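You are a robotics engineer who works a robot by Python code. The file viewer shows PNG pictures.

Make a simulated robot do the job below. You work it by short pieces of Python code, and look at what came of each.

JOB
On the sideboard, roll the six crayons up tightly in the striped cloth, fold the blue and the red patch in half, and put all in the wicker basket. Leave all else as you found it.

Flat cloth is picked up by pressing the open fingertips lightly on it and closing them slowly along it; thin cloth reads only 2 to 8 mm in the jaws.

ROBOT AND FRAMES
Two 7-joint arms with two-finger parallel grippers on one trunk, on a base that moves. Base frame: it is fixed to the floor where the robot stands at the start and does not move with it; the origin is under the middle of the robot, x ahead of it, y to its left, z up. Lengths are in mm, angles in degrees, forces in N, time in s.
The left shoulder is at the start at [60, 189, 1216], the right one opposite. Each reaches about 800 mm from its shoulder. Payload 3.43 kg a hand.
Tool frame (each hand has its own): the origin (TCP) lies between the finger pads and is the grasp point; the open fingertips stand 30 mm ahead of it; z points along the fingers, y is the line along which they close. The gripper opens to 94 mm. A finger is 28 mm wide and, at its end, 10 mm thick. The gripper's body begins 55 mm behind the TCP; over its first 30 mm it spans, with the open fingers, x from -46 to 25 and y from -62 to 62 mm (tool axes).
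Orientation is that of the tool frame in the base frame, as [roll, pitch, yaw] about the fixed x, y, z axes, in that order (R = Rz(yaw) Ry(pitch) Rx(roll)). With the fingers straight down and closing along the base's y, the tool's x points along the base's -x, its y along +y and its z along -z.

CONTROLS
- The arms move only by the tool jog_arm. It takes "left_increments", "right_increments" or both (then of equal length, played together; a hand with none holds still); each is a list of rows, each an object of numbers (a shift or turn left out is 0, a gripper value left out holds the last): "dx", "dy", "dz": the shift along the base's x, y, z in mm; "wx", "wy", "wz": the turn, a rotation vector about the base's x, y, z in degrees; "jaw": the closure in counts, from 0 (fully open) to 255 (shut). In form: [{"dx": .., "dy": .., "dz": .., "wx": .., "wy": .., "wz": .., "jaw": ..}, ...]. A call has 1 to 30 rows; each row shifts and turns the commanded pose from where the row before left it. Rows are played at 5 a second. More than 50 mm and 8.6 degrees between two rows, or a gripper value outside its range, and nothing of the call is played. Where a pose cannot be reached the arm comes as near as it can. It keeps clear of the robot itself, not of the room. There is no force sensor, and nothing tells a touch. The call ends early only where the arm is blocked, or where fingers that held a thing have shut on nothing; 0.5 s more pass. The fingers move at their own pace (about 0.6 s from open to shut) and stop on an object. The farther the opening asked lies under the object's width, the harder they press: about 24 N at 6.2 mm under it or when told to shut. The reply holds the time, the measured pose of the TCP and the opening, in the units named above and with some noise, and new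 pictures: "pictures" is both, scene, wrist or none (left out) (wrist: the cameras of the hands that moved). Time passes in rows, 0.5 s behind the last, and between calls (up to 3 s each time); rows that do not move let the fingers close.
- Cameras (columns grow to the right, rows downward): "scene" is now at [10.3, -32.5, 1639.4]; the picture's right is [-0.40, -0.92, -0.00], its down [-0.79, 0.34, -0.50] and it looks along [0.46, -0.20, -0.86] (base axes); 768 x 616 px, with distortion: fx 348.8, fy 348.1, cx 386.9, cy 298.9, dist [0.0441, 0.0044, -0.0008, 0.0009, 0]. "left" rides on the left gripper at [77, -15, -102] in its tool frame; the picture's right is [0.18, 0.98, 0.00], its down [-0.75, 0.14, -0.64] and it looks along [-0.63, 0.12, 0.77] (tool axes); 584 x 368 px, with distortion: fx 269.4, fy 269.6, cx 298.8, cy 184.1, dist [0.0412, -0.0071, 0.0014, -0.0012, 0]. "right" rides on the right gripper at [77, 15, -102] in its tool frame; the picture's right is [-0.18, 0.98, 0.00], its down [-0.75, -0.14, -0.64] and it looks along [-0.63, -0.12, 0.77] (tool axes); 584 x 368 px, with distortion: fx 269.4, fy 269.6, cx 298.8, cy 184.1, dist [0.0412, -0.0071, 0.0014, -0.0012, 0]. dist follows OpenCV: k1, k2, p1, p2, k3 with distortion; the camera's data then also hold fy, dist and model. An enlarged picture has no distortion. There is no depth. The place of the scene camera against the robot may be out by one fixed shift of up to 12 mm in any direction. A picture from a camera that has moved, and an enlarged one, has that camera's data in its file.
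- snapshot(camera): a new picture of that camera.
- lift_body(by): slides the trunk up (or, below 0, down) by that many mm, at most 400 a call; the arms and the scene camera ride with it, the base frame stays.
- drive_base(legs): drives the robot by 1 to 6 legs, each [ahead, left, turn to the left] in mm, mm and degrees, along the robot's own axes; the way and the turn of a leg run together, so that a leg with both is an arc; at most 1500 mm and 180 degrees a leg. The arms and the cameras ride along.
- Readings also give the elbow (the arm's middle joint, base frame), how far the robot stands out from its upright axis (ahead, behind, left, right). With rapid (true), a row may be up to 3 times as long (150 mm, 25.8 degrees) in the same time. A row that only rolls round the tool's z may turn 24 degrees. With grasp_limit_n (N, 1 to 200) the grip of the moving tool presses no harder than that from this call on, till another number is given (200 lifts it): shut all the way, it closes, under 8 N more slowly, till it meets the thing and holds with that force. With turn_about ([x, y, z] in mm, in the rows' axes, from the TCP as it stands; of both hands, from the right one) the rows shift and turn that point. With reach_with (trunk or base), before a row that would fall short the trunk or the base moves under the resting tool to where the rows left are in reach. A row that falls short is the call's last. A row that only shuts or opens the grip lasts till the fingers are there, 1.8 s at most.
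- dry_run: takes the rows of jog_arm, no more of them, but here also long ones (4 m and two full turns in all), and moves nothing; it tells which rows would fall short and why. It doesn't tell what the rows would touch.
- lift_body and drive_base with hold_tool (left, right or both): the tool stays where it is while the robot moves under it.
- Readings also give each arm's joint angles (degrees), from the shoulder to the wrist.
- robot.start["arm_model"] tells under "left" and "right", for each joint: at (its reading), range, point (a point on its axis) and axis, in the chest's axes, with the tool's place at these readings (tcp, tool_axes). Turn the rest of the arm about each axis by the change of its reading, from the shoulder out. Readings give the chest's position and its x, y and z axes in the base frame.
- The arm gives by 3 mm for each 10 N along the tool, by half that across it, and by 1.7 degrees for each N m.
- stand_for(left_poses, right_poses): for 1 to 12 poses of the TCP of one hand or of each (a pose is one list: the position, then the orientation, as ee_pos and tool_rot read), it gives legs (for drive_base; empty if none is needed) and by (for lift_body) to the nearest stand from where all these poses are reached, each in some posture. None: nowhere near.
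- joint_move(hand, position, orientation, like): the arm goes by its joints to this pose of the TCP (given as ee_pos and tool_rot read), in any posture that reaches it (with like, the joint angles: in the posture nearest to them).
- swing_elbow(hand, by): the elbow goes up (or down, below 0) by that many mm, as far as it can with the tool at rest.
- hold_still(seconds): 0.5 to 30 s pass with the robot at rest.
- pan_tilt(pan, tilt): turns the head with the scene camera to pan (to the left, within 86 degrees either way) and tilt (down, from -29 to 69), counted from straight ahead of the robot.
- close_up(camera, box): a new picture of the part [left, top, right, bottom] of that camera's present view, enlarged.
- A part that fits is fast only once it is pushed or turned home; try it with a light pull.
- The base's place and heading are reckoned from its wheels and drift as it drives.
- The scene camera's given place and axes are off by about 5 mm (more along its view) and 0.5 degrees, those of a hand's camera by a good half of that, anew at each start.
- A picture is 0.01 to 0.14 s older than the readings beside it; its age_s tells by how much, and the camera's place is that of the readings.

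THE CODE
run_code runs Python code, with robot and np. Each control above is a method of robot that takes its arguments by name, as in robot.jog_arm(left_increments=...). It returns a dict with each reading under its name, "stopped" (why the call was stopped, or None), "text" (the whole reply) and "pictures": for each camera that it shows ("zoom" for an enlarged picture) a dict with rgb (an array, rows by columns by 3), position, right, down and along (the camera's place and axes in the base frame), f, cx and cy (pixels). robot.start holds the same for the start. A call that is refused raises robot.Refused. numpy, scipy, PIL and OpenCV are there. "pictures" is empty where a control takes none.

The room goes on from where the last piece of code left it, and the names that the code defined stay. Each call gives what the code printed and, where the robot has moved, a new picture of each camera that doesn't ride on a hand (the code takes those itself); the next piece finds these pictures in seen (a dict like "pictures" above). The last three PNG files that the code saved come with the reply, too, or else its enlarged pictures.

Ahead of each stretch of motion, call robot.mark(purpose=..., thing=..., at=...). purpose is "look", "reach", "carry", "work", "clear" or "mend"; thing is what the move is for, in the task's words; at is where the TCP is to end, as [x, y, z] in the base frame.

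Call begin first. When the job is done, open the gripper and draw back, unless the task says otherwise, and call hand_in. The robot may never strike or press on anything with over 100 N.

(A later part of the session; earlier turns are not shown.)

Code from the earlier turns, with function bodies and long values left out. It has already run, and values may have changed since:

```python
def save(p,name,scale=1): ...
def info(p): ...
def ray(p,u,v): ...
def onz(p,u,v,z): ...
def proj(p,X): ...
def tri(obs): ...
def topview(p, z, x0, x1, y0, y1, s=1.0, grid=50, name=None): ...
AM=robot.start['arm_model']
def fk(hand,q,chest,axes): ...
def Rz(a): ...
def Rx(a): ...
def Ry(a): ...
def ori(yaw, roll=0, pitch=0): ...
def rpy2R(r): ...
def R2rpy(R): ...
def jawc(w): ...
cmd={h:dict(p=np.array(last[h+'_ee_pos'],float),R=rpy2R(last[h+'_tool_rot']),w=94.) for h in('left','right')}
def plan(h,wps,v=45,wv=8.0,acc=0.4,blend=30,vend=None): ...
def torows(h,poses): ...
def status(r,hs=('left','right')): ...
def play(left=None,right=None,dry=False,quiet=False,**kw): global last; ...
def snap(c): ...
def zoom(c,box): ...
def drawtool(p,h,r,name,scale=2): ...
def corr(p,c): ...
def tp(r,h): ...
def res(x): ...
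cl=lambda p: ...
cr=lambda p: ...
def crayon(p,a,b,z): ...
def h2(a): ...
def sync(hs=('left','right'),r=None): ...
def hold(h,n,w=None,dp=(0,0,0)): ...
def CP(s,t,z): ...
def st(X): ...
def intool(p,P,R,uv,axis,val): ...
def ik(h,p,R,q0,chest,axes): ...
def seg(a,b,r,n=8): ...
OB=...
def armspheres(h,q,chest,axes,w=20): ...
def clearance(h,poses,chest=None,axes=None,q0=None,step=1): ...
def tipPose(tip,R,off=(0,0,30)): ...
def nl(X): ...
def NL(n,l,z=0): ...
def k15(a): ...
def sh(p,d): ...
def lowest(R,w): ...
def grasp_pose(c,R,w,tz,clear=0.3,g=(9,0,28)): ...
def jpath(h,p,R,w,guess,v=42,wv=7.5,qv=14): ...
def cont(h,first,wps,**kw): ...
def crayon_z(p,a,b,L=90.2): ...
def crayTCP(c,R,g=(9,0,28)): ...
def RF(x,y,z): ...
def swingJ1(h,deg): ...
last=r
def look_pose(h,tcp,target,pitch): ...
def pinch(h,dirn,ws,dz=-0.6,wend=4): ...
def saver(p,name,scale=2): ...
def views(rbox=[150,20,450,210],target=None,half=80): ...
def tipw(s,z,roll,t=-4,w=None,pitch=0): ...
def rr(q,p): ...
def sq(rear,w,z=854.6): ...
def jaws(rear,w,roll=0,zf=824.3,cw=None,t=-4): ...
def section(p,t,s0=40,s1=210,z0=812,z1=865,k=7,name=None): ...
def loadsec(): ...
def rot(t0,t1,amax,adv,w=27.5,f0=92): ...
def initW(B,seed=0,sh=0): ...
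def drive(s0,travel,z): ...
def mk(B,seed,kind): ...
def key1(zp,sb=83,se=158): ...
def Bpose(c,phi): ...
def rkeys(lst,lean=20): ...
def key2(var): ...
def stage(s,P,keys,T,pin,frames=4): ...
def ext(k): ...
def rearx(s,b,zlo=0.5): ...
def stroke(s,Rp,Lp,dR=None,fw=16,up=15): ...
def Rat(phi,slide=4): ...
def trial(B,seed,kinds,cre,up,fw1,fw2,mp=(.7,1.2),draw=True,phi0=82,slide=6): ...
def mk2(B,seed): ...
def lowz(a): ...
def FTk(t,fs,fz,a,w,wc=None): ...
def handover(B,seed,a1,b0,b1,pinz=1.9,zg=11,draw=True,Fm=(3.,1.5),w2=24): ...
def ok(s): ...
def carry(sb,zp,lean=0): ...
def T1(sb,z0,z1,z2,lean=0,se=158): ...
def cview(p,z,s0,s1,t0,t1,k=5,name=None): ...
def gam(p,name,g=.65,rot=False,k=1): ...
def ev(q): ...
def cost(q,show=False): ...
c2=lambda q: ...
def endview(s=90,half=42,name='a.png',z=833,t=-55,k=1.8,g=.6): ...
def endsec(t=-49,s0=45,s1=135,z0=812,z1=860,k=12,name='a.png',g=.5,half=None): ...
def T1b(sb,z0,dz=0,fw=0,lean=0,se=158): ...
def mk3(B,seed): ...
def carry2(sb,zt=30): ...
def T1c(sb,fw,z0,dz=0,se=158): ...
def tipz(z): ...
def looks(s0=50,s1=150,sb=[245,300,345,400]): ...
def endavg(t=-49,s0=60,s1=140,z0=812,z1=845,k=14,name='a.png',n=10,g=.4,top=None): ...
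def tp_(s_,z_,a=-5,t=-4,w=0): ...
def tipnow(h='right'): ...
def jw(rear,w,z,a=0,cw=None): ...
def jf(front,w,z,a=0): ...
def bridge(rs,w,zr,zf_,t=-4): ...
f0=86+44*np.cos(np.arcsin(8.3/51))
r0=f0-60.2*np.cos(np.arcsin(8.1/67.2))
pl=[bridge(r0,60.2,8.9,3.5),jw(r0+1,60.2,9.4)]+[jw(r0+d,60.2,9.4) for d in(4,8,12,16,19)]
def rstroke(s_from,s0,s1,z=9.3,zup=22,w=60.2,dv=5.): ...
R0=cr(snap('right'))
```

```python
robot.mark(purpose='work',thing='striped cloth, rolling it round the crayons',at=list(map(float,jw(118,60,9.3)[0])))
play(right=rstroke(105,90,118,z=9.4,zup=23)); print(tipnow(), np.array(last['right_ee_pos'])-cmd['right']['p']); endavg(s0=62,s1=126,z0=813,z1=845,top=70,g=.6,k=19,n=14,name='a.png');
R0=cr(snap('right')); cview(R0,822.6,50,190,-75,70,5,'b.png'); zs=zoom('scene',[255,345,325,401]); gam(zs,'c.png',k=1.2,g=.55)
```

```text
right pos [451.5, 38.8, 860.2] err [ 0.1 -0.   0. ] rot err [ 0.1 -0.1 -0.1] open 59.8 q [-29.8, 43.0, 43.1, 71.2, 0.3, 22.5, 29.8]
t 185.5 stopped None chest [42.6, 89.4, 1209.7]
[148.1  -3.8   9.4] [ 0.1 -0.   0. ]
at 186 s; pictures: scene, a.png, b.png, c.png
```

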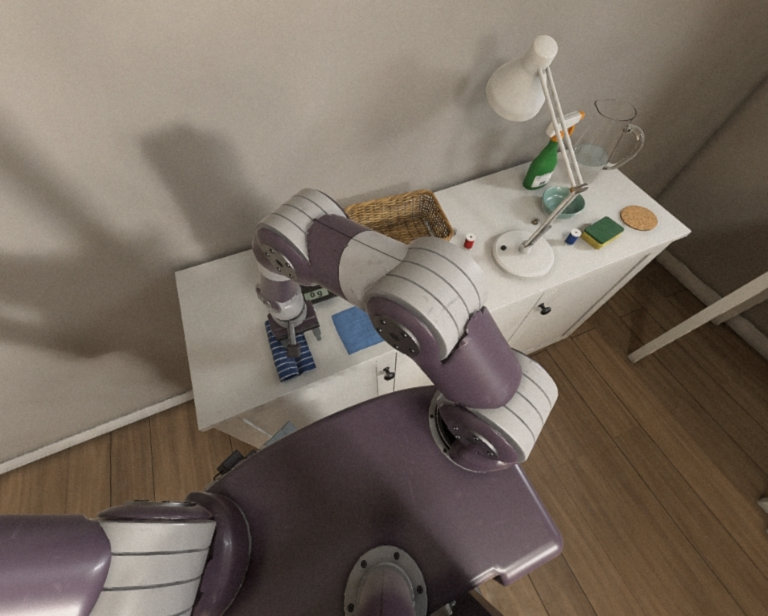

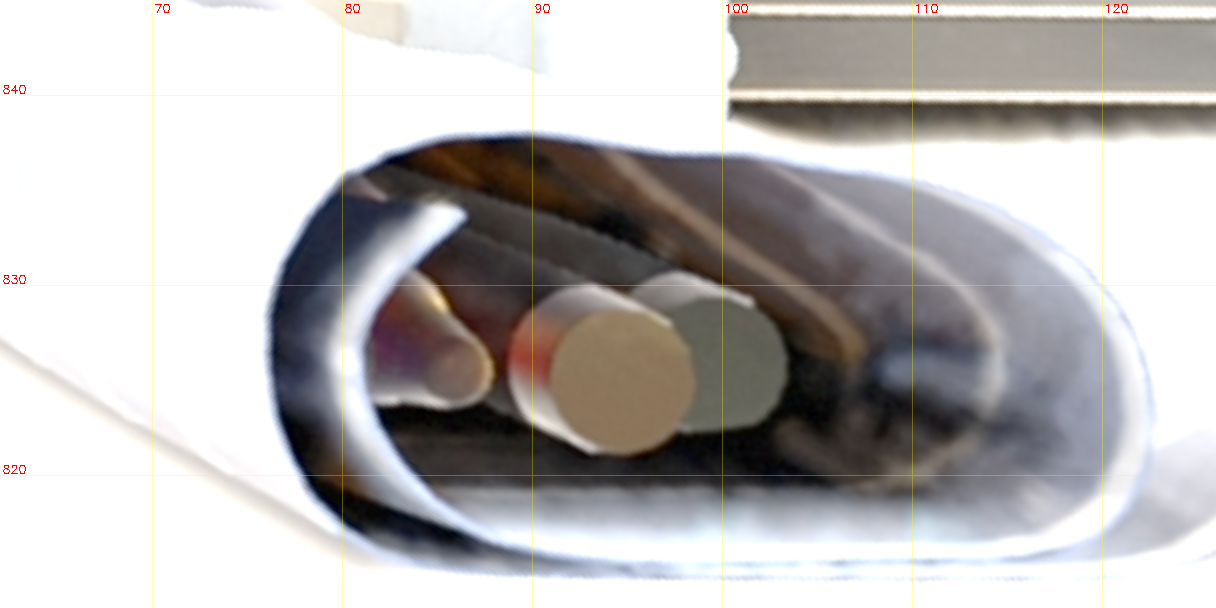

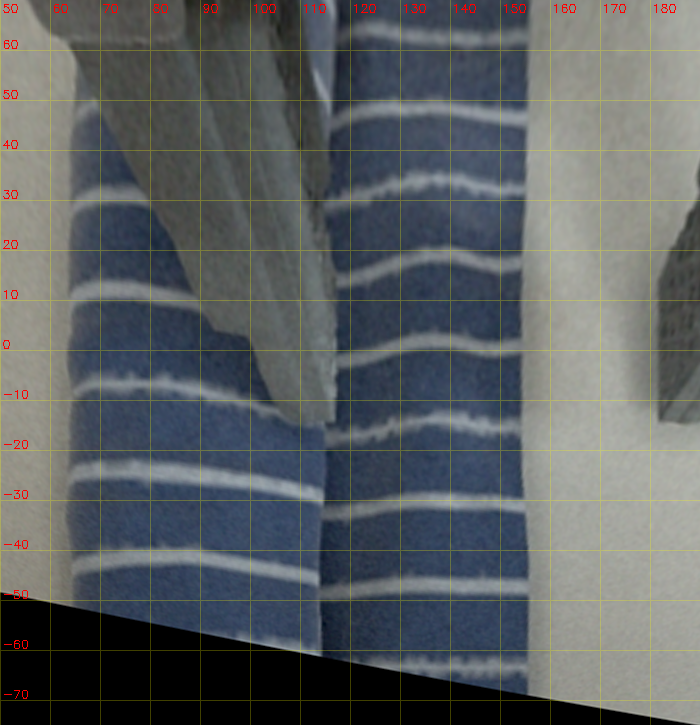

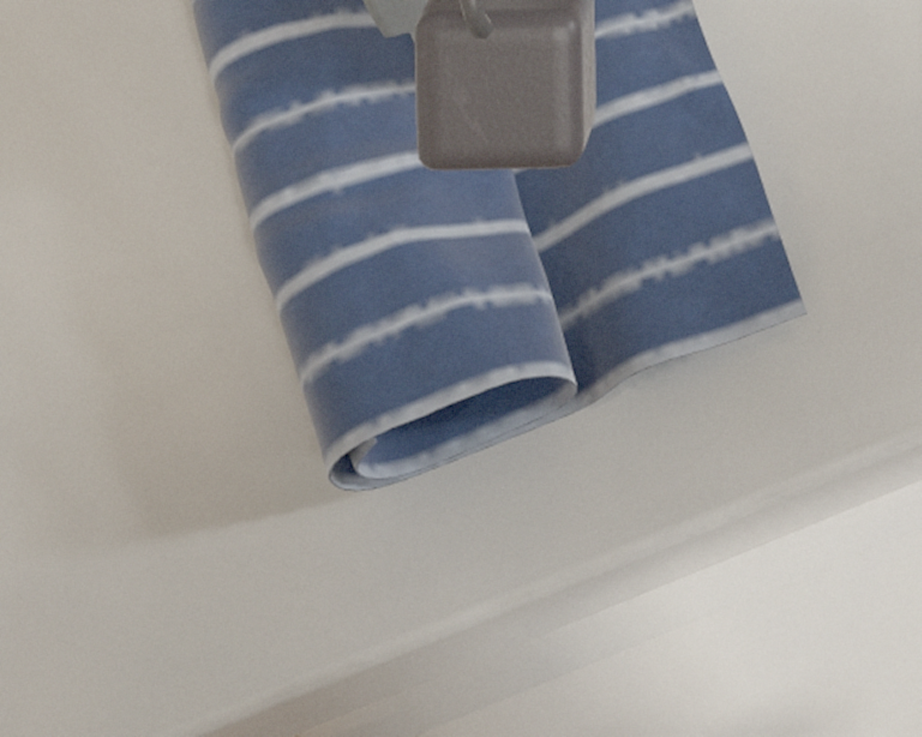

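```python
robot.mark(purpose='work',thing='striped cloth, rolling it round the crayons',at=list(map(float,jw(132,60,9.5)[0])))
play(right=rstroke(118,98.5,132,z=9.5,zup=24,dv=6)); print(tipnow(), np.array(last['right_ee_pos'])-cmd['right']['p']); endavg(s0=78,s1=146,z0=813,z1=847,top=80,g=.6,k=18,n=12,name='a.png');
R0=cr(snap('right')); cview(R0,822.6,60,200,-75,70,5,'b.png'); zs=zoom('scene',[255,305,335,401]); gam(zs,'c.png',k=1.2,g=.55)
```

```text
right pos [449.7, 24.6, 860.5] err [ 0.5 -0.4  0.2] rot err [ 0.1 -0.1 -0.1] open 59.8 q [-28.0, 42.1, 43.8, 72.6, 0.1, 21.4, 28.2]
t 188.5 stopped None chest [42.6, 89.4, 1209.7]
[162.4  -3.4   9.7] [ 0.5 -0.4  0.2]
at 189 s; pictures: scene, a.png, b.png, c.png
```

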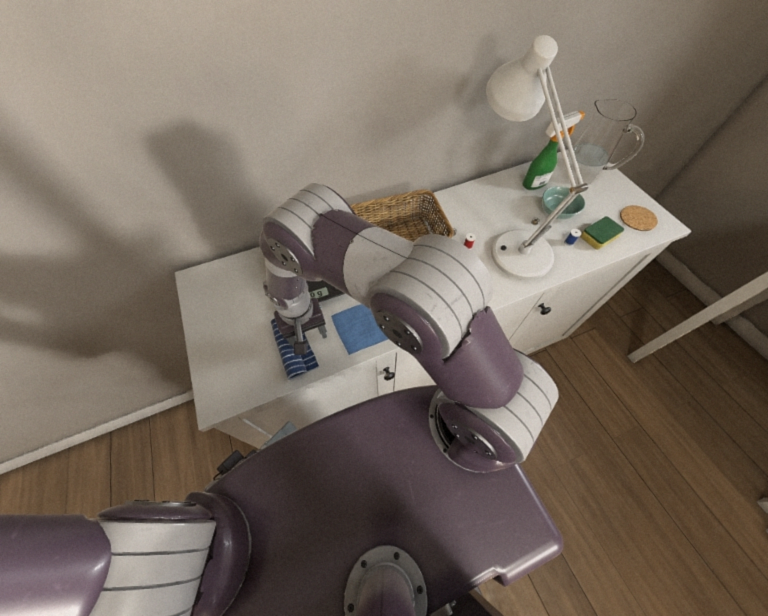

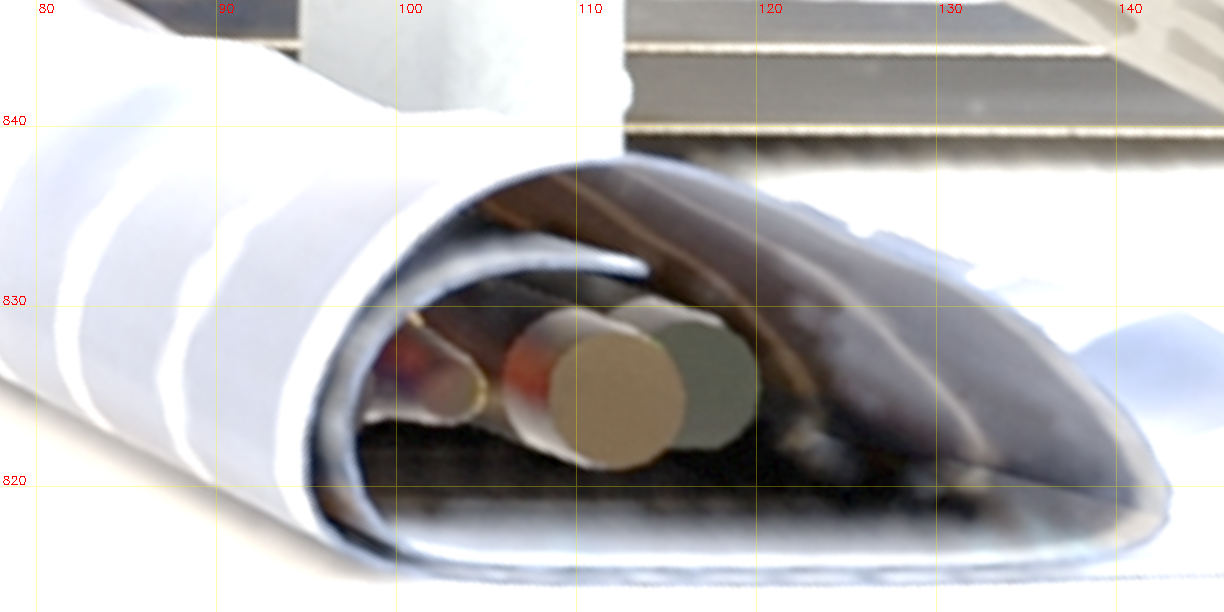

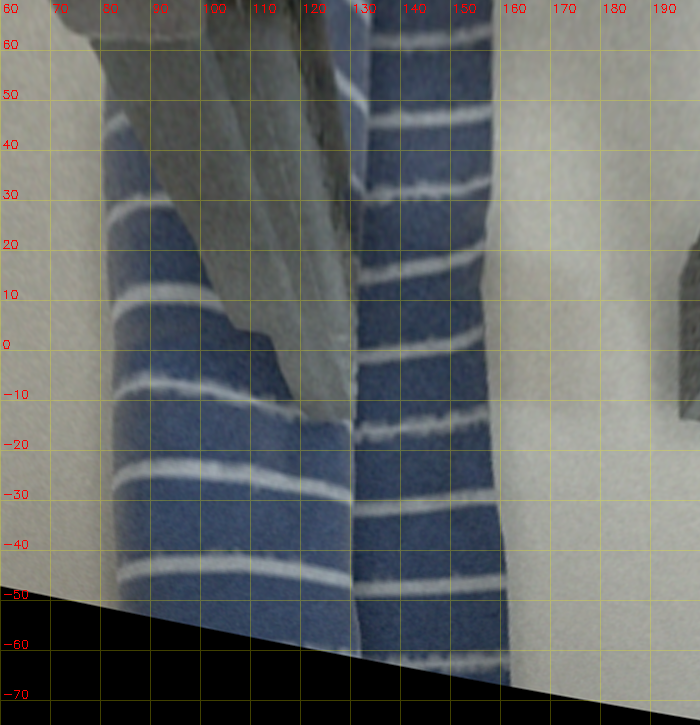

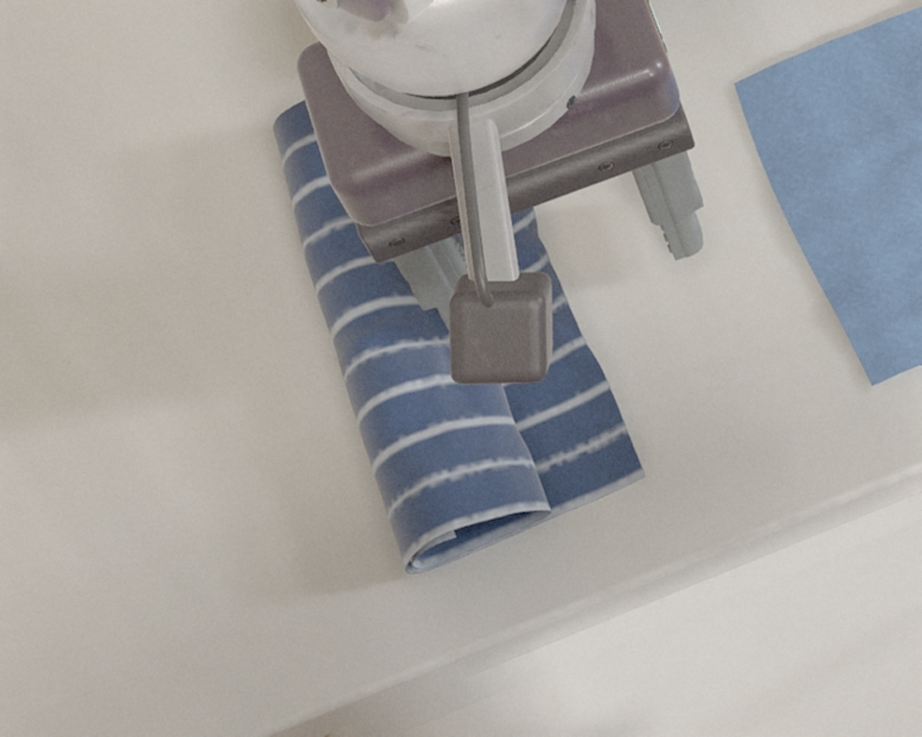

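```python
import inspect
print(tipnow())
```

```text
[162.4  -3.4   9.7]
at 189 s; pictures: none, as the robot has not moved
```

```python
endavg(t=-75,s0=60,s1=180,z0=812,z1=862,k=9,name='a.png',n=6,g=.5)
cview(cr(snap('right')),830,60,220,-100,100,4,'b.png')
gam(snap('scene'),'c.png',.8,0,1) if False else None
```

```text
at 189 s; pictures: a.png, b.png
```

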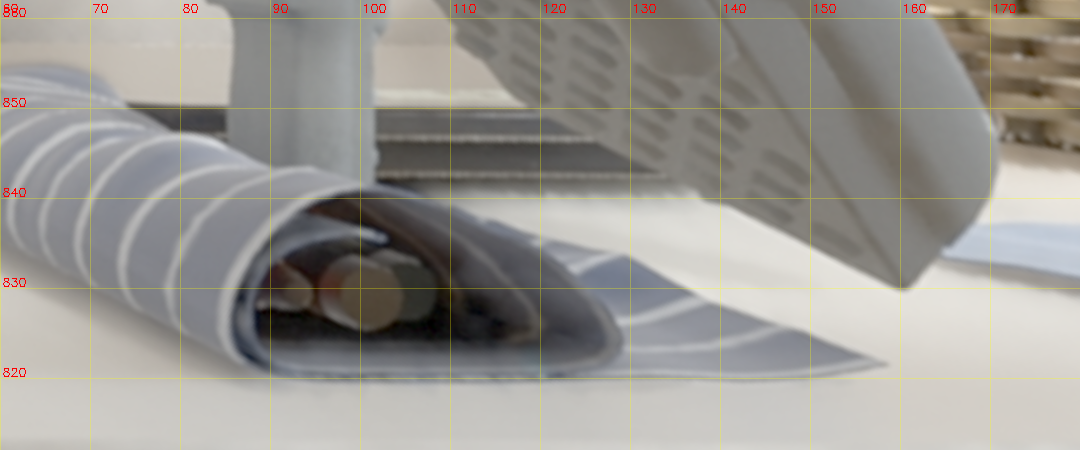

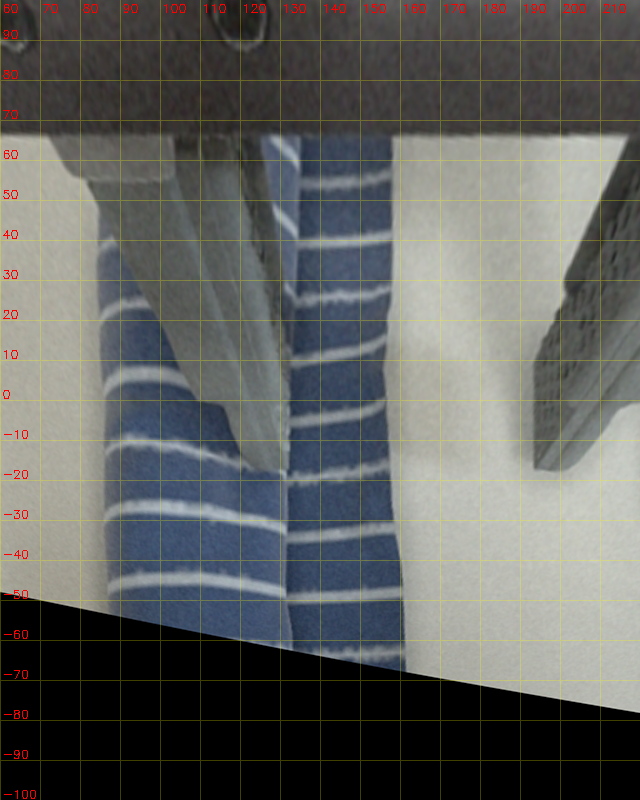

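```python
robot.mark(purpose='work',thing='striped cloth: roll the crayons up',at=[float(x) for x in jw(149,60.2,10)[0]])
r=play(right=rstroke(132,115.5,149,z=10,zup=25,dv=6))
print(tipnow())
endavg(t=-75,s0=60,s1=180,z0=812,z1=862,k=9,name='a.png',n=6,g=.5)
cview(cr(snap('right')),830,60,220,-100,100,4,'b.png')
```

```text
right pos [446.5, 8.2, 859.5] err [-0.  -0.  -1.3] rot err [-0.1  0.  -0.1] open 59.8 q [-25.9, 41.0, 44.7, 74.1, -0.2, 20.1, 26.4]
t 191.5 stopped None chest [42.7, 89.2, 1209.7]
[179.2  -4.    8.7]
at 191 s; pictures: scene, a.png, b.png
```

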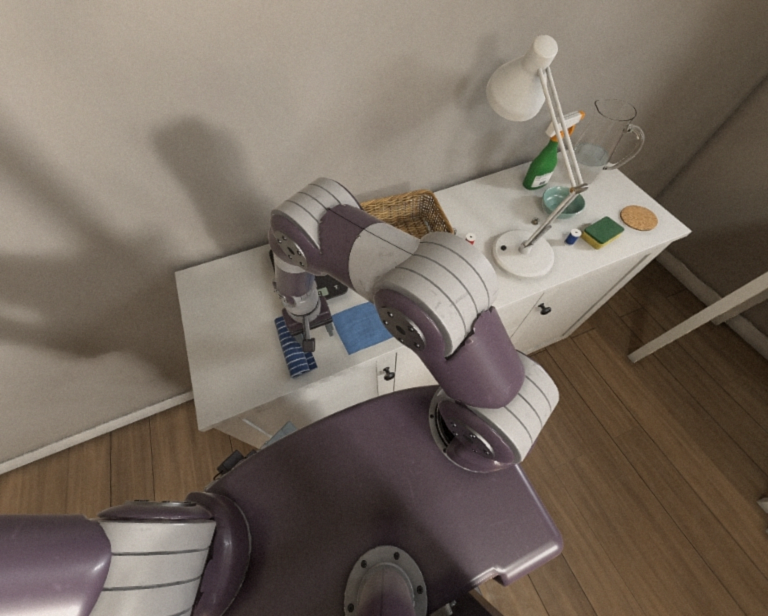

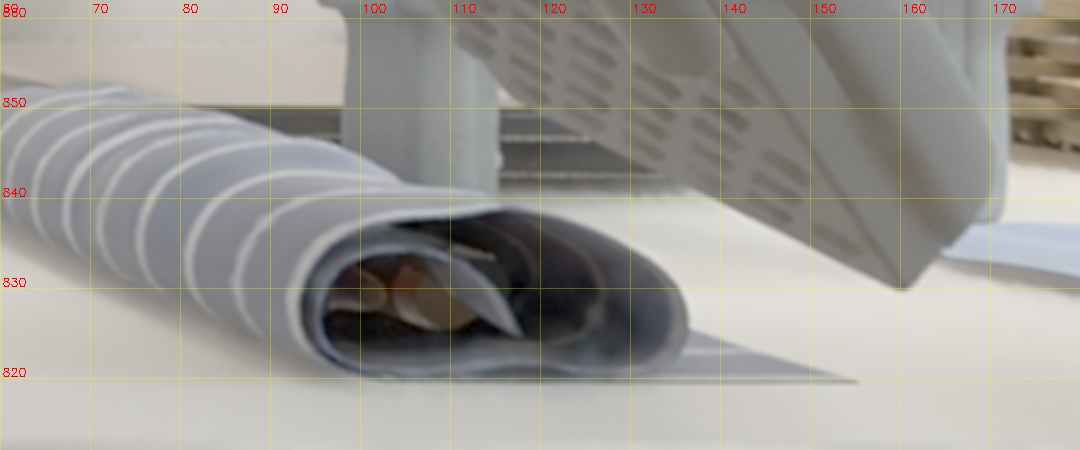

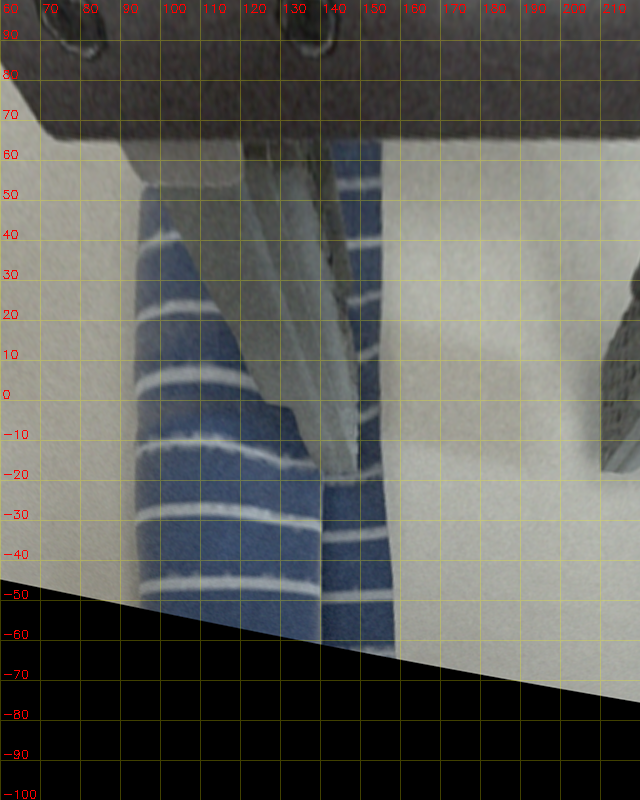

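```python
endavg(t=-52,s0=75,s1=145,z0=815,z1=848,k=15,name='a.png',n=12,g=.45,top=130)
S=snap('scene'); 
c=proj(S,np.array([CP(115,0,830)]))[0]; print(c)
Z=zoom('scene',[c[0]-45,c[1]-40,c[0]+45,c[1]+40]); save(Z,'b.png') 
```

```text
[293.7 342.8]
at 191 s; pictures: a.png, b.png
```

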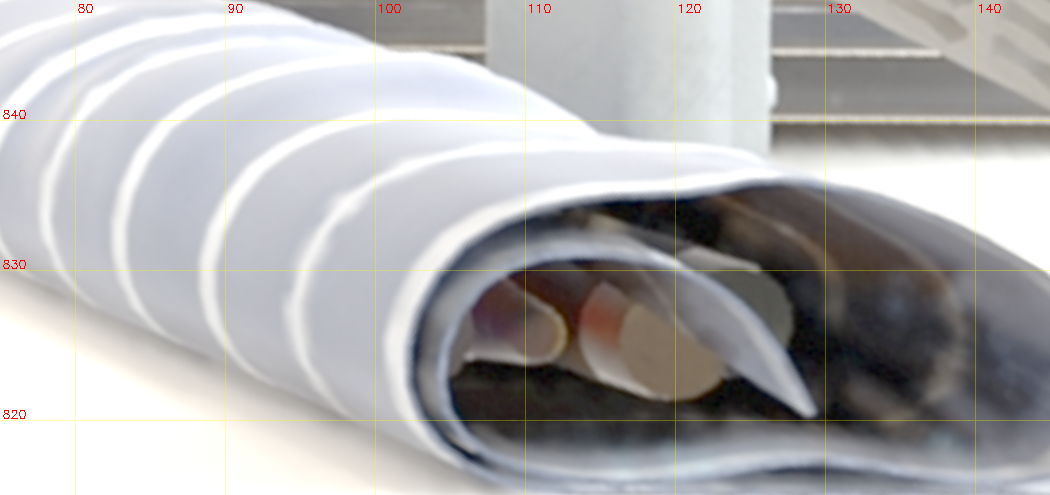

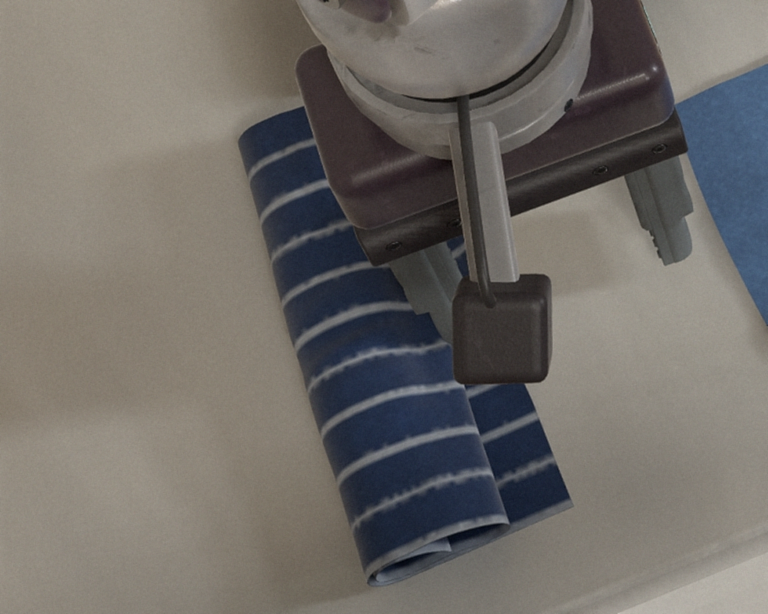

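```python
robot.mark(purpose='work',thing='striped cloth: roll the crayons up',at=[float(x) for x in jw(154,60.2,9.5)[0]])
r=play(right=rstroke(149,122,154,z=9.5,zup=25,dv=6))
print(tipnow())
endavg(t=-75,s0=70,s1=190,z0=812,z1=862,k=9,name='a.png',n=8,g=.5,top=170)
cview(cr(snap('right')),830,60,220,-100,100,4,'b.png')
```

```text
right pos [445.5, 2.2, 859.6] err [-0.2 -1.1 -0.7] rot err [ 0.  -0.  -0.2] open 59.8 q [-25.1, 40.6, 44.9, 74.8, 0.0, 19.6, 25.4]
t 194.2 stopped None chest [42.8, 89.1, 1209.6]
[185.2  -4.1   8.8]
at 195 s; pictures: scene, a.png, b.png
```

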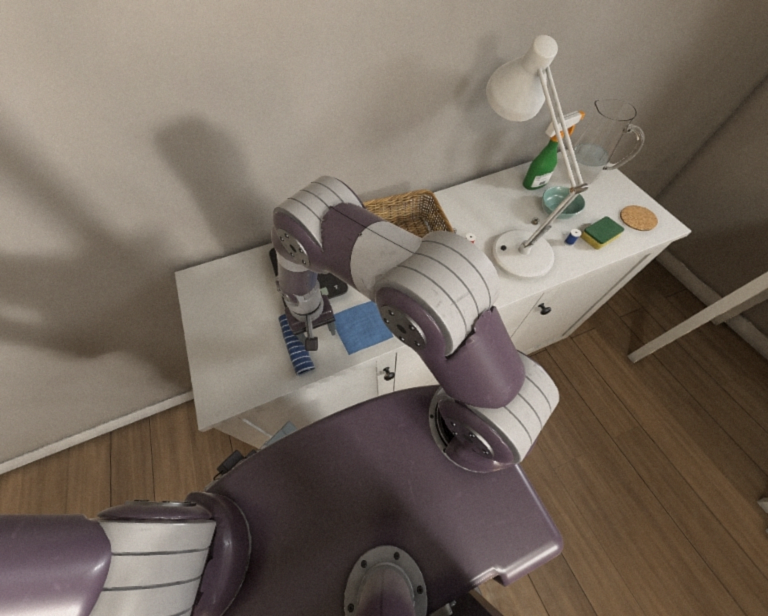

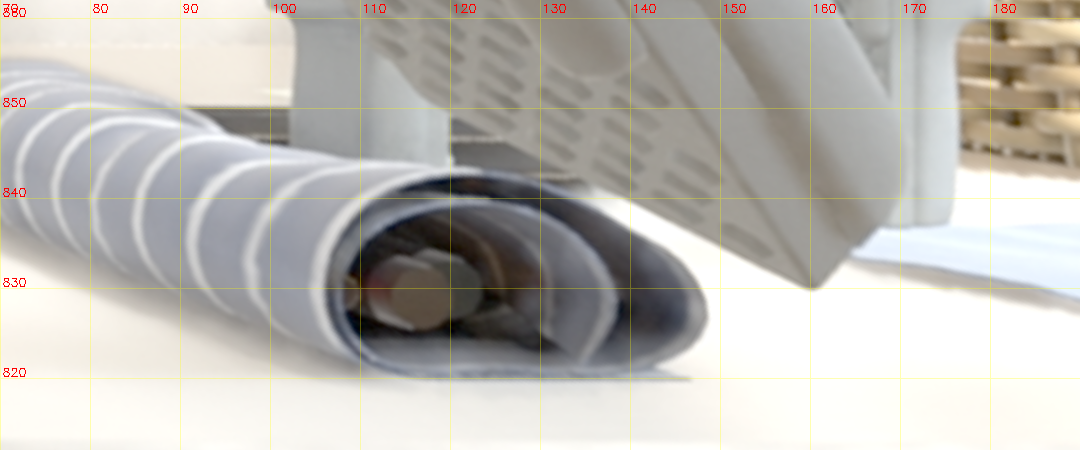

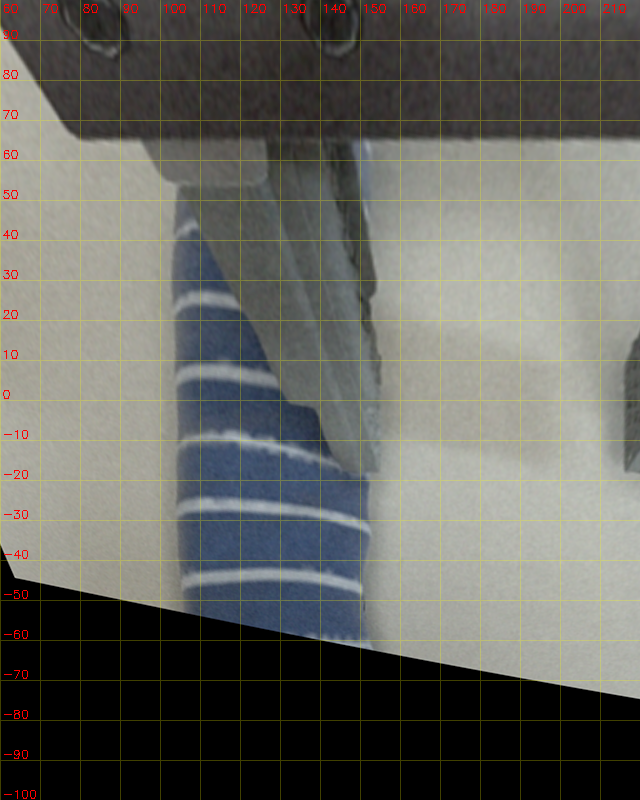

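```python
robot.mark(purpose='work',thing='striped cloth: roll the crayons up',at=[float(x) for x in jw(160,60.2,10)[0]])
r=play(right=rstroke(154,130,160,z=10,zup=28,dv=6))
print(tipnow())
endavg(t=-75,s0=70,s1=190,z0=812,z1=862,k=9,name='a.png',n=8,g=.5,top=170)
cview(cr(snap('right')),830,60,220,-100,100,4,'b.png')
```

```text
right pos [445.2, -2.8, 860.2] err [ 0.4 -0.2 -0.6] rot err [ 0.1 -0.1 -0.1] open 59.8 q [-24.4, 40.3, 44.9, 75.3, 0.2, 19.3, 24.5]
t 197.4 stopped None chest [42.6, 89.2, 1209.7]
[190.2  -3.5   9.4]
at 198 s; pictures: scene, a.png, b.png
```

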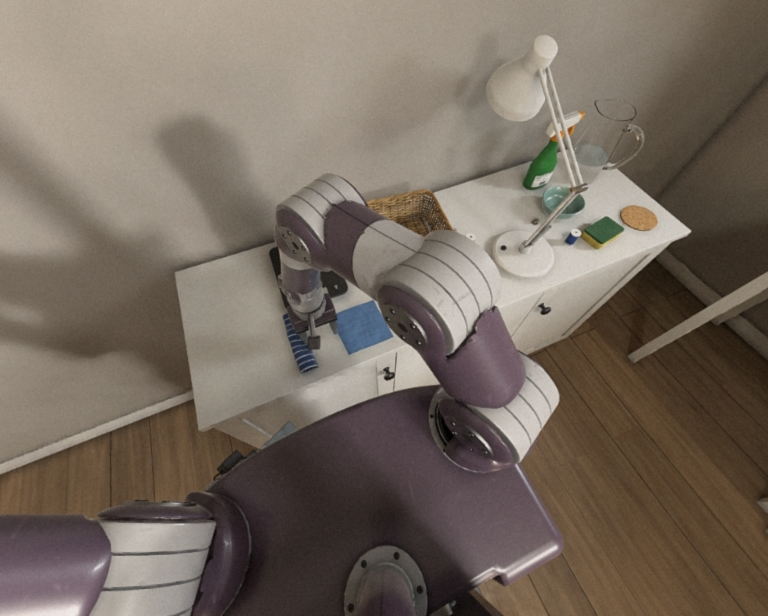

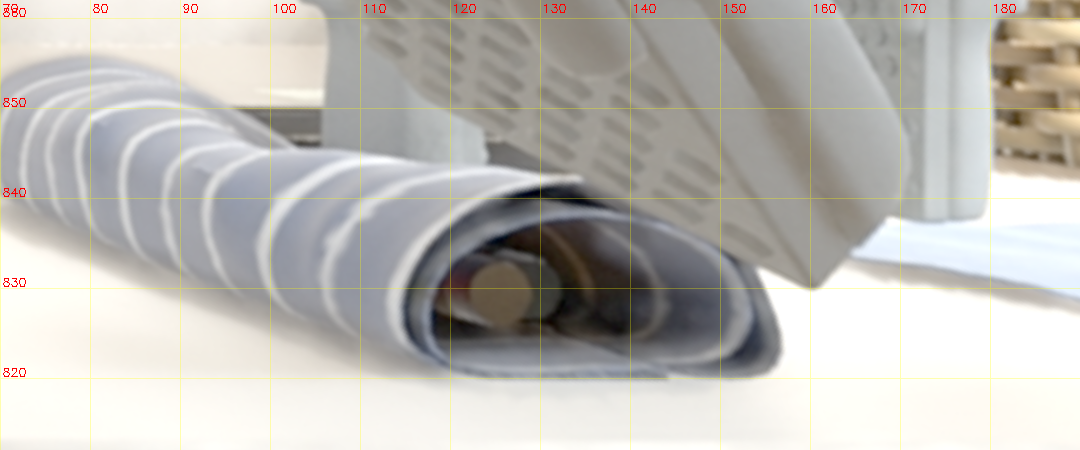

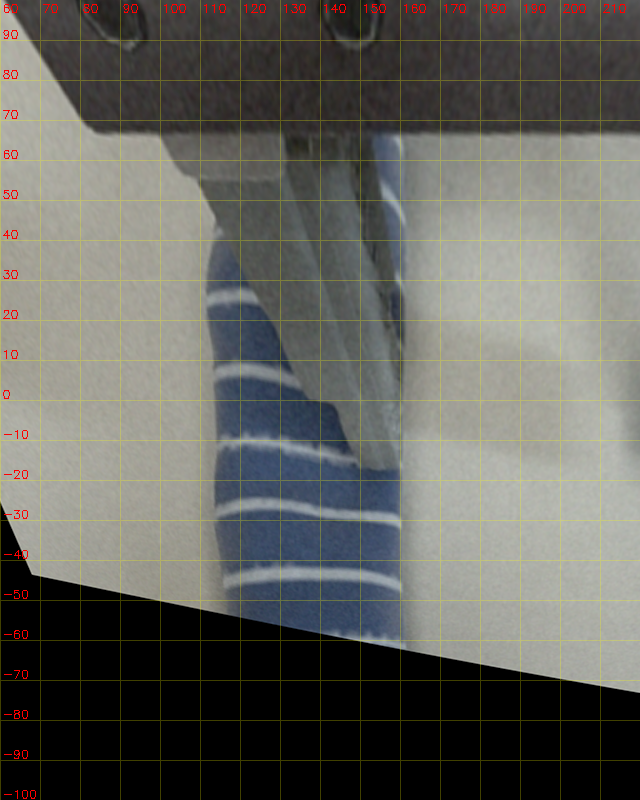

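```python
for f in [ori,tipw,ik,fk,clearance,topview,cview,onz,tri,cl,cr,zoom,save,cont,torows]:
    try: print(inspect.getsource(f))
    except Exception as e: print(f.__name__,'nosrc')
print(OB)
save(snap('left'),'a.png'); save(snap('right'),'b.png')
print(last['left_joint angles'], last['left_elbow'] if 'left_elbow' in last else [k for k in last if k not in('text','pictures')])
```

```text
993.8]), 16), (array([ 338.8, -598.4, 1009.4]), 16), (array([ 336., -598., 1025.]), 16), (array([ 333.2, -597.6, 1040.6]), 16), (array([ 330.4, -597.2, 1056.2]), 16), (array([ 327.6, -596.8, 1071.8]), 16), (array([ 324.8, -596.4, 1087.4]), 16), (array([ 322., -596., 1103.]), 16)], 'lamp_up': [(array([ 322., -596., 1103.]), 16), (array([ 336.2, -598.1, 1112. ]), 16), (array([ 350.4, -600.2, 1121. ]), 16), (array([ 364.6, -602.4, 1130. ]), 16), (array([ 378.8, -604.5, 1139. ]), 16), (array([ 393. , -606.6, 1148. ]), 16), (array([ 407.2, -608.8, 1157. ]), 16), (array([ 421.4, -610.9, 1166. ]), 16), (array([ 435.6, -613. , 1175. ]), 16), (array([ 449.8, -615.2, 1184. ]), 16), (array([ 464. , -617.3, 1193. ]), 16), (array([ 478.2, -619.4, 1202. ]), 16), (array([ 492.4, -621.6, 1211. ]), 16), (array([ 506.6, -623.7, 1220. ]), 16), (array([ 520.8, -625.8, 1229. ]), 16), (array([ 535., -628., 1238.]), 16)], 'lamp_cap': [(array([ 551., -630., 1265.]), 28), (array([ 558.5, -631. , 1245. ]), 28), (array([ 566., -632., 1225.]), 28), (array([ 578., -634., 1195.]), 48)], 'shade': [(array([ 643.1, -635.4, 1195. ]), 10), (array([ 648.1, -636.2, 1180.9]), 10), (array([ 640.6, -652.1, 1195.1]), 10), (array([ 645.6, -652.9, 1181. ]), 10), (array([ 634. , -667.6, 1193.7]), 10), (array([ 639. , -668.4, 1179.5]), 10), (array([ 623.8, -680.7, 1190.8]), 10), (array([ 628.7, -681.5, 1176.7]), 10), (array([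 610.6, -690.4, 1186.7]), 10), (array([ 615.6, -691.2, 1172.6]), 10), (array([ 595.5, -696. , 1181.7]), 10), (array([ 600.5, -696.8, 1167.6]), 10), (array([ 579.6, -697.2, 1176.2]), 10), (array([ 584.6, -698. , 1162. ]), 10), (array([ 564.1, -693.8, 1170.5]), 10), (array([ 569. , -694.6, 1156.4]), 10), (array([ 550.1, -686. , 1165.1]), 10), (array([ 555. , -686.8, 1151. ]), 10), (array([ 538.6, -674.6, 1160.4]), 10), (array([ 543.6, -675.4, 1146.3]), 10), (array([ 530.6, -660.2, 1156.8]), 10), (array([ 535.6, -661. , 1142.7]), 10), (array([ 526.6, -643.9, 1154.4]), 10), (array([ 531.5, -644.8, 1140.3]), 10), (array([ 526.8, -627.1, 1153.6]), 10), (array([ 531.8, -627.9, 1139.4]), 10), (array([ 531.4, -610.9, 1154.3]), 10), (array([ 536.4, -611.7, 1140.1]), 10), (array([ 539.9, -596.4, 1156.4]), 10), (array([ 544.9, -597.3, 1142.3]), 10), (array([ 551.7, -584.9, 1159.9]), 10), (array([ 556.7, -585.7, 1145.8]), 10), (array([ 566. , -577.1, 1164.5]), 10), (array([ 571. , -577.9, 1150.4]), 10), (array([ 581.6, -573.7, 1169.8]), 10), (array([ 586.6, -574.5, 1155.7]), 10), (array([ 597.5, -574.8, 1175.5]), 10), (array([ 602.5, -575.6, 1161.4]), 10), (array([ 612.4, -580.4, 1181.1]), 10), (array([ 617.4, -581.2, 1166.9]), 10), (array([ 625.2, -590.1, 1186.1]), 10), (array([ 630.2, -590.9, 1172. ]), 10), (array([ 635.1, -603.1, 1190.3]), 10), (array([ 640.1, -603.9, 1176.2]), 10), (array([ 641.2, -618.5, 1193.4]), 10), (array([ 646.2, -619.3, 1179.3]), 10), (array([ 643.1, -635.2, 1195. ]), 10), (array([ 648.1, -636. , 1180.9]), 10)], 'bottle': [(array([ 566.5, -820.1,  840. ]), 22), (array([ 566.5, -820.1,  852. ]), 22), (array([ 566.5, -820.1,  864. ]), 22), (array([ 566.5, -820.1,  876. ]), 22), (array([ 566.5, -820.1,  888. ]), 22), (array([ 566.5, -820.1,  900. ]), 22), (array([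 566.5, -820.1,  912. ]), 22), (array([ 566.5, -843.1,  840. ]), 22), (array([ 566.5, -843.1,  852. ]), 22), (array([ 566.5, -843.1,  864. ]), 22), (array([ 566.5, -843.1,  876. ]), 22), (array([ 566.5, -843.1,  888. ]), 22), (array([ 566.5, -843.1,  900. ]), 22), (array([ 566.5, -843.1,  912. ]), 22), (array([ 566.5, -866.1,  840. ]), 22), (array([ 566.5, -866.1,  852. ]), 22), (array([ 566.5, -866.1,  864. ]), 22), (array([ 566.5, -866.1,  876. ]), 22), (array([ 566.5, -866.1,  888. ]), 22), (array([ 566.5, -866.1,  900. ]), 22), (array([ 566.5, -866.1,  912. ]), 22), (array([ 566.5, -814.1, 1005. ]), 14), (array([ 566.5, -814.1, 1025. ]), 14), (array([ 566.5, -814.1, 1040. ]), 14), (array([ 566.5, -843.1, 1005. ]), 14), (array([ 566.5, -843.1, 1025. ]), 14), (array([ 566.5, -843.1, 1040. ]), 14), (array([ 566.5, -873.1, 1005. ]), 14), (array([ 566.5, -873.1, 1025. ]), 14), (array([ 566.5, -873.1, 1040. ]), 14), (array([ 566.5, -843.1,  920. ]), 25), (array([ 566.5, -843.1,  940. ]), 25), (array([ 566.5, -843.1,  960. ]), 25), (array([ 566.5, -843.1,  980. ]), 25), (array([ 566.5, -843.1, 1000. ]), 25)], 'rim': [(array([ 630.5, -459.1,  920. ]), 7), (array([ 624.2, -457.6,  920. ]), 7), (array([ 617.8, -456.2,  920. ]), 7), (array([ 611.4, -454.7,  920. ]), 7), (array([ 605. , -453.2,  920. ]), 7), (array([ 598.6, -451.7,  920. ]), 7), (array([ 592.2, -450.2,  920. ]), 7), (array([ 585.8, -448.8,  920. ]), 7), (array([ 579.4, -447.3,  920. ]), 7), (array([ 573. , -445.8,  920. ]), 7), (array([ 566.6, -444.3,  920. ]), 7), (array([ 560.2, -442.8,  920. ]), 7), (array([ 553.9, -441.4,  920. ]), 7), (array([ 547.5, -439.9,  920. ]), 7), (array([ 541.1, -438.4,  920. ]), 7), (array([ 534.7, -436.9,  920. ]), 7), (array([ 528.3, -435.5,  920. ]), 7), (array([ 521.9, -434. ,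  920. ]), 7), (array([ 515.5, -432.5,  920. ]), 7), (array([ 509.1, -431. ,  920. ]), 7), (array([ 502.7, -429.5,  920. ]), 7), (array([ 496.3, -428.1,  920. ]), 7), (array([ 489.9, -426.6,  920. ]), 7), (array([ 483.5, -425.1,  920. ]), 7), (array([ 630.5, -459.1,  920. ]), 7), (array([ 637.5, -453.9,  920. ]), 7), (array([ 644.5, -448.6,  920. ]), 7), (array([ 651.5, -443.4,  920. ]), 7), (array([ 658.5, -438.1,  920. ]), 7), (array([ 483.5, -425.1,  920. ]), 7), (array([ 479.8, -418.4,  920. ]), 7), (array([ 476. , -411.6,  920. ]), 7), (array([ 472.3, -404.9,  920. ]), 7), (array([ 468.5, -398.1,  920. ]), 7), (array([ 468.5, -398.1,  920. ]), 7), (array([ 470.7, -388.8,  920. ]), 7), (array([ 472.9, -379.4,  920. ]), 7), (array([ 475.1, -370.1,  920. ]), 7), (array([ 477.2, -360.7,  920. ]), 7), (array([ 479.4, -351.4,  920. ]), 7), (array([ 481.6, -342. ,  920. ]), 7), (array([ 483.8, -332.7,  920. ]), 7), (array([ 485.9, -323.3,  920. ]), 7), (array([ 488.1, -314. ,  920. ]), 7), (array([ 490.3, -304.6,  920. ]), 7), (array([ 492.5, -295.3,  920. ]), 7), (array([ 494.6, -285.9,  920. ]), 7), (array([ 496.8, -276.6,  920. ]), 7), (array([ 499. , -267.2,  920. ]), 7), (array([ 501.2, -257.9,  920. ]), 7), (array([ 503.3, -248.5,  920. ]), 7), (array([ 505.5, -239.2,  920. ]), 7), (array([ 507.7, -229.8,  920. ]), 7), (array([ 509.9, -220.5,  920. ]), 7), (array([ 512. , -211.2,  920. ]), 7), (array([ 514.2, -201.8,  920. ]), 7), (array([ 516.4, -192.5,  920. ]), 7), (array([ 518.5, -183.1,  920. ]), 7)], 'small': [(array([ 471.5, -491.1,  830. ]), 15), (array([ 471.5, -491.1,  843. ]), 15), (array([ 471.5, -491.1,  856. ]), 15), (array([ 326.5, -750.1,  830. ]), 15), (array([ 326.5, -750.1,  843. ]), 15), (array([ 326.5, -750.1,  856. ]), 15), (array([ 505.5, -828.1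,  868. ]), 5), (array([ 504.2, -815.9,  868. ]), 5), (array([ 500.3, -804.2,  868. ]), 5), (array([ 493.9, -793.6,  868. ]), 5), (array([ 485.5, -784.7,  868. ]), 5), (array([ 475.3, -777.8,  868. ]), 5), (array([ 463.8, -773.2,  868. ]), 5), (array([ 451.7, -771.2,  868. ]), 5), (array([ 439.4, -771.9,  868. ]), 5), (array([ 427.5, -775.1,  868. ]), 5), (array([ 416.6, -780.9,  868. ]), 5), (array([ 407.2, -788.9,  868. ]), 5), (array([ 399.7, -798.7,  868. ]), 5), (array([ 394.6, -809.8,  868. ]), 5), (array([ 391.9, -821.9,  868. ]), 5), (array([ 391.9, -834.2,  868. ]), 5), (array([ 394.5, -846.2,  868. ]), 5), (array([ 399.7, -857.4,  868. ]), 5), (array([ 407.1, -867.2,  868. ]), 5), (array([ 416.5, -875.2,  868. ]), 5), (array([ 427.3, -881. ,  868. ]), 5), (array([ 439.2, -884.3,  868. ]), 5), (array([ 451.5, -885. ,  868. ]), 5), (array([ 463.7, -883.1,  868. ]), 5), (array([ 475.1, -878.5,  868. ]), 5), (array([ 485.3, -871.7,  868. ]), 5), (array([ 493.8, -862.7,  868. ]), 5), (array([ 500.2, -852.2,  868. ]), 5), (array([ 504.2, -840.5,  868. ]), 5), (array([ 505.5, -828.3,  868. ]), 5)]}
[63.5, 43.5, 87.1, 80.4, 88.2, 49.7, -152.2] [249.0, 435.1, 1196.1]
at 198 s; pictures: a.png, b.png
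```

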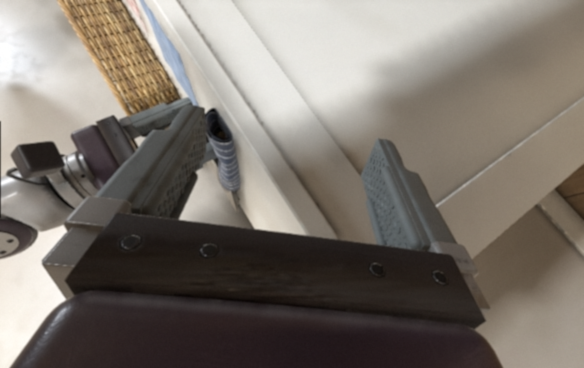

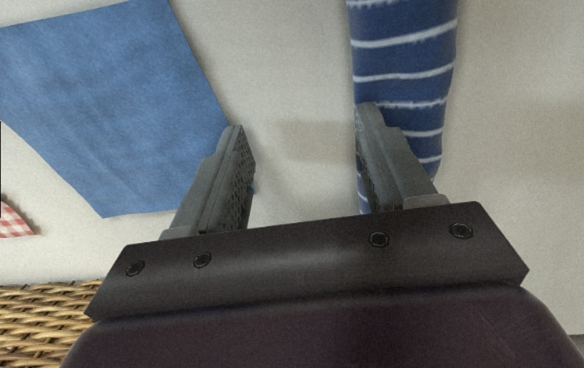

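```python
print(list(OB))
topview(cr(snap('right')),821.5,320,560,-230,10,4,20,'a.png')
```

```text
['lamp_low', 'lamp_up', 'lamp_cap', 'shade', 'bottle', 'rim', 'small']
at 198 s; pictures: a.png
```

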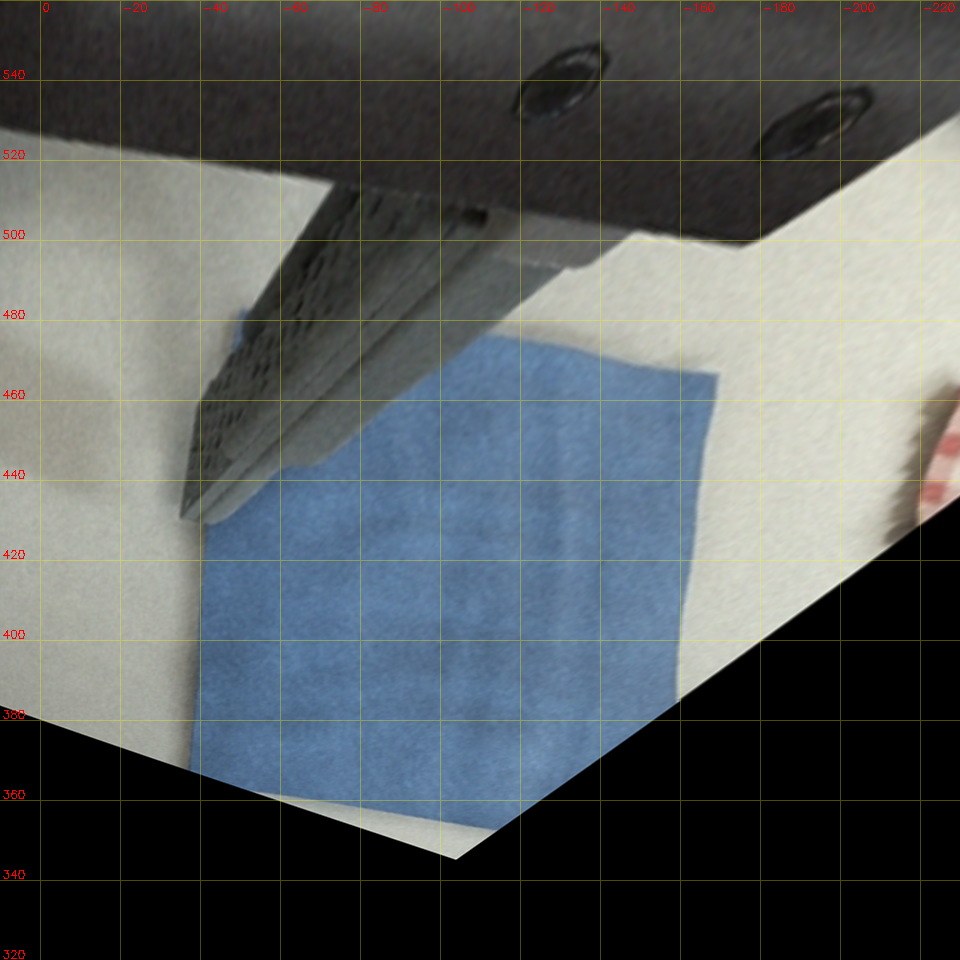

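```python
ch,ax=last['chest position'],last['chest axes']; q0=np.array(last['right_joint angles'],float)
print(np.array(AM['right']['range']))
def tip(x,y,z,yaw,roll=0,pitch=0,w=None):
    R=ori(yaw,roll,pitch); return (np.array([x,y,z],float)-R@np.array([0,0,30.]),R,w)
for nm,a in [('blue',(415,-102,821,-7,0)),('blue lift',(415,-90,885,-7,40)),('blue lay',(413,-115,828,-7,40)),('blue lay50',(413,-115,828,-7,50)),('red',(393,-272,821,-13.5,0)),('red lay R',(400,-235,828,-13.5,40)),('red lay L',(400,-255,828,-13.5,-40)),
    ('bk1',(600,-275,832,-13.5,30)),('bk1 hi',(600,-260,1000,-13.5,30)),('bk2',(585,-340,832,-13.5,20)),('bk2 hi',(585,-320,1000,-13.5,20)),('bk roll',(585,-350,828,-103.5,0)),('bk roll',(585,-350,828,76.5,0)),('bk roll hi',(585,-350,980,-103.5,0)),('bk roll hi',(585,-350,980,76.5,0))]:
    p,R,_=tip(*a); q,e=ik('right',p,R,q0,ch,ax); J,_,_=fk('right',q,ch,ax); print(nm,np.round(q),round(e,1),'elbow',np.round(J[3]))
```

```text
[[-129.  129.]
 [ -18.  155.]
 [ -26.   95.]
 [   2.  147.]
 [-164.  164.]
 [-115.   55.]
 [-172.  172.]]
blue [-9. 36. 50. 82.  1. 12.  7.] 0.1 elbow [ 326. -102. 1314.]
blue lift [ 14.  25.  71.  63.  55.  50. -63.] 0.2 elbow [ 276. -189. 1304.]
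blue lay [ 18.  39.  69.  54.  54.  49. -66.] 0.2 elbow [ 288. -211. 1253.]
blue lay50 [ 22.  58.  41.  71.  59.  55. -78.] 0.3 elbow [ 319. -250. 1238.]
red [ 19.  39.  48.  78.   0.  15. -14.] 0.1 elbow [ 303. -224. 1309.]
red lay R [ 35.  50.  53.  55.  43.  54. -66.] 0.1 elbow [ 267. -288. 1245.]
red lay L [ -8.  42.  62.  59. -60.  46.  67.] 0.1 elbow [ 324. -107. 1257.]
bk1 [ 20.  92. -12.  52.  35.  55. -36.] 23.9 elbow [ 353. -260. 1197.]
bk1 hi [ 19.  65. -12.  75.  34.  55. -33.] 33.5 elbow [ 332. -239. 1344.]
bk2 [ 23.  93. -12.  47.  23.  55. -31.] 22.0 elbow [ 344. -275. 1195.]
bk2 hi [ 21.  65. -12.  71.  23.  55. -29.] 30.9 elbow [ 325. -251. 1343.]
bk roll [17. 93. -9. 41.  0. 55. 78.] 3.6 elbow [ 361. -243. 1186.]
bk roll [  17.   93.   -9.   41.    0.   55. -102.] 3.7 elbow [ 361. -242. 1186.]
bk roll hi [ 17.  69. -11.  64.   0.  55.  78.] 14.2 elbow [ 344. -234. 1324.]
bk roll hi [  17.   69.  -11.   64.    0.   55. -102.] 14.2 elbow [ 344. -234. 1324.]
at 198 s; pictures: none, as the robot has not moved
```

```python
BC=np.array([414.5,-102.]); BY=-7.
p,R,_=tip(*BC,821+26,BY)
robot.mark(purpose='reach',thing='blue patch',at=[float(x) for x in p])
c=cmd['right']['p']
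pl=plan('right',[(c+[0,-3,30],None,60),(p+[2,20,16],R,36),(p,R,36)],v=35,blend=18)
r=play(right=pl)
Rr=cr(snap('right')); topview(Rr,821.5,320,520,-200,0,4,20,'a.png')
save(snap('right'),'b.png')
endavg(t=-75,s0=70,s1=190,z0=812,z1=862,k=9,name='c.png',n=6,g=.5,top=190)
```

```text
right pos [415.1, -102.6, 875.8] err [ 0.6 -0.6 -1.2] rot err [-0.1  0.1 -0.1] open 35.8 q [-9.6, 31.5, 49.5, 85.3, -0.3, 13.8, 8.3]
t 199.6 stopped None chest [42.5, 88.7, 1209.7]
at 200 s; pictures: scene, a.png, b.png, c.png
```

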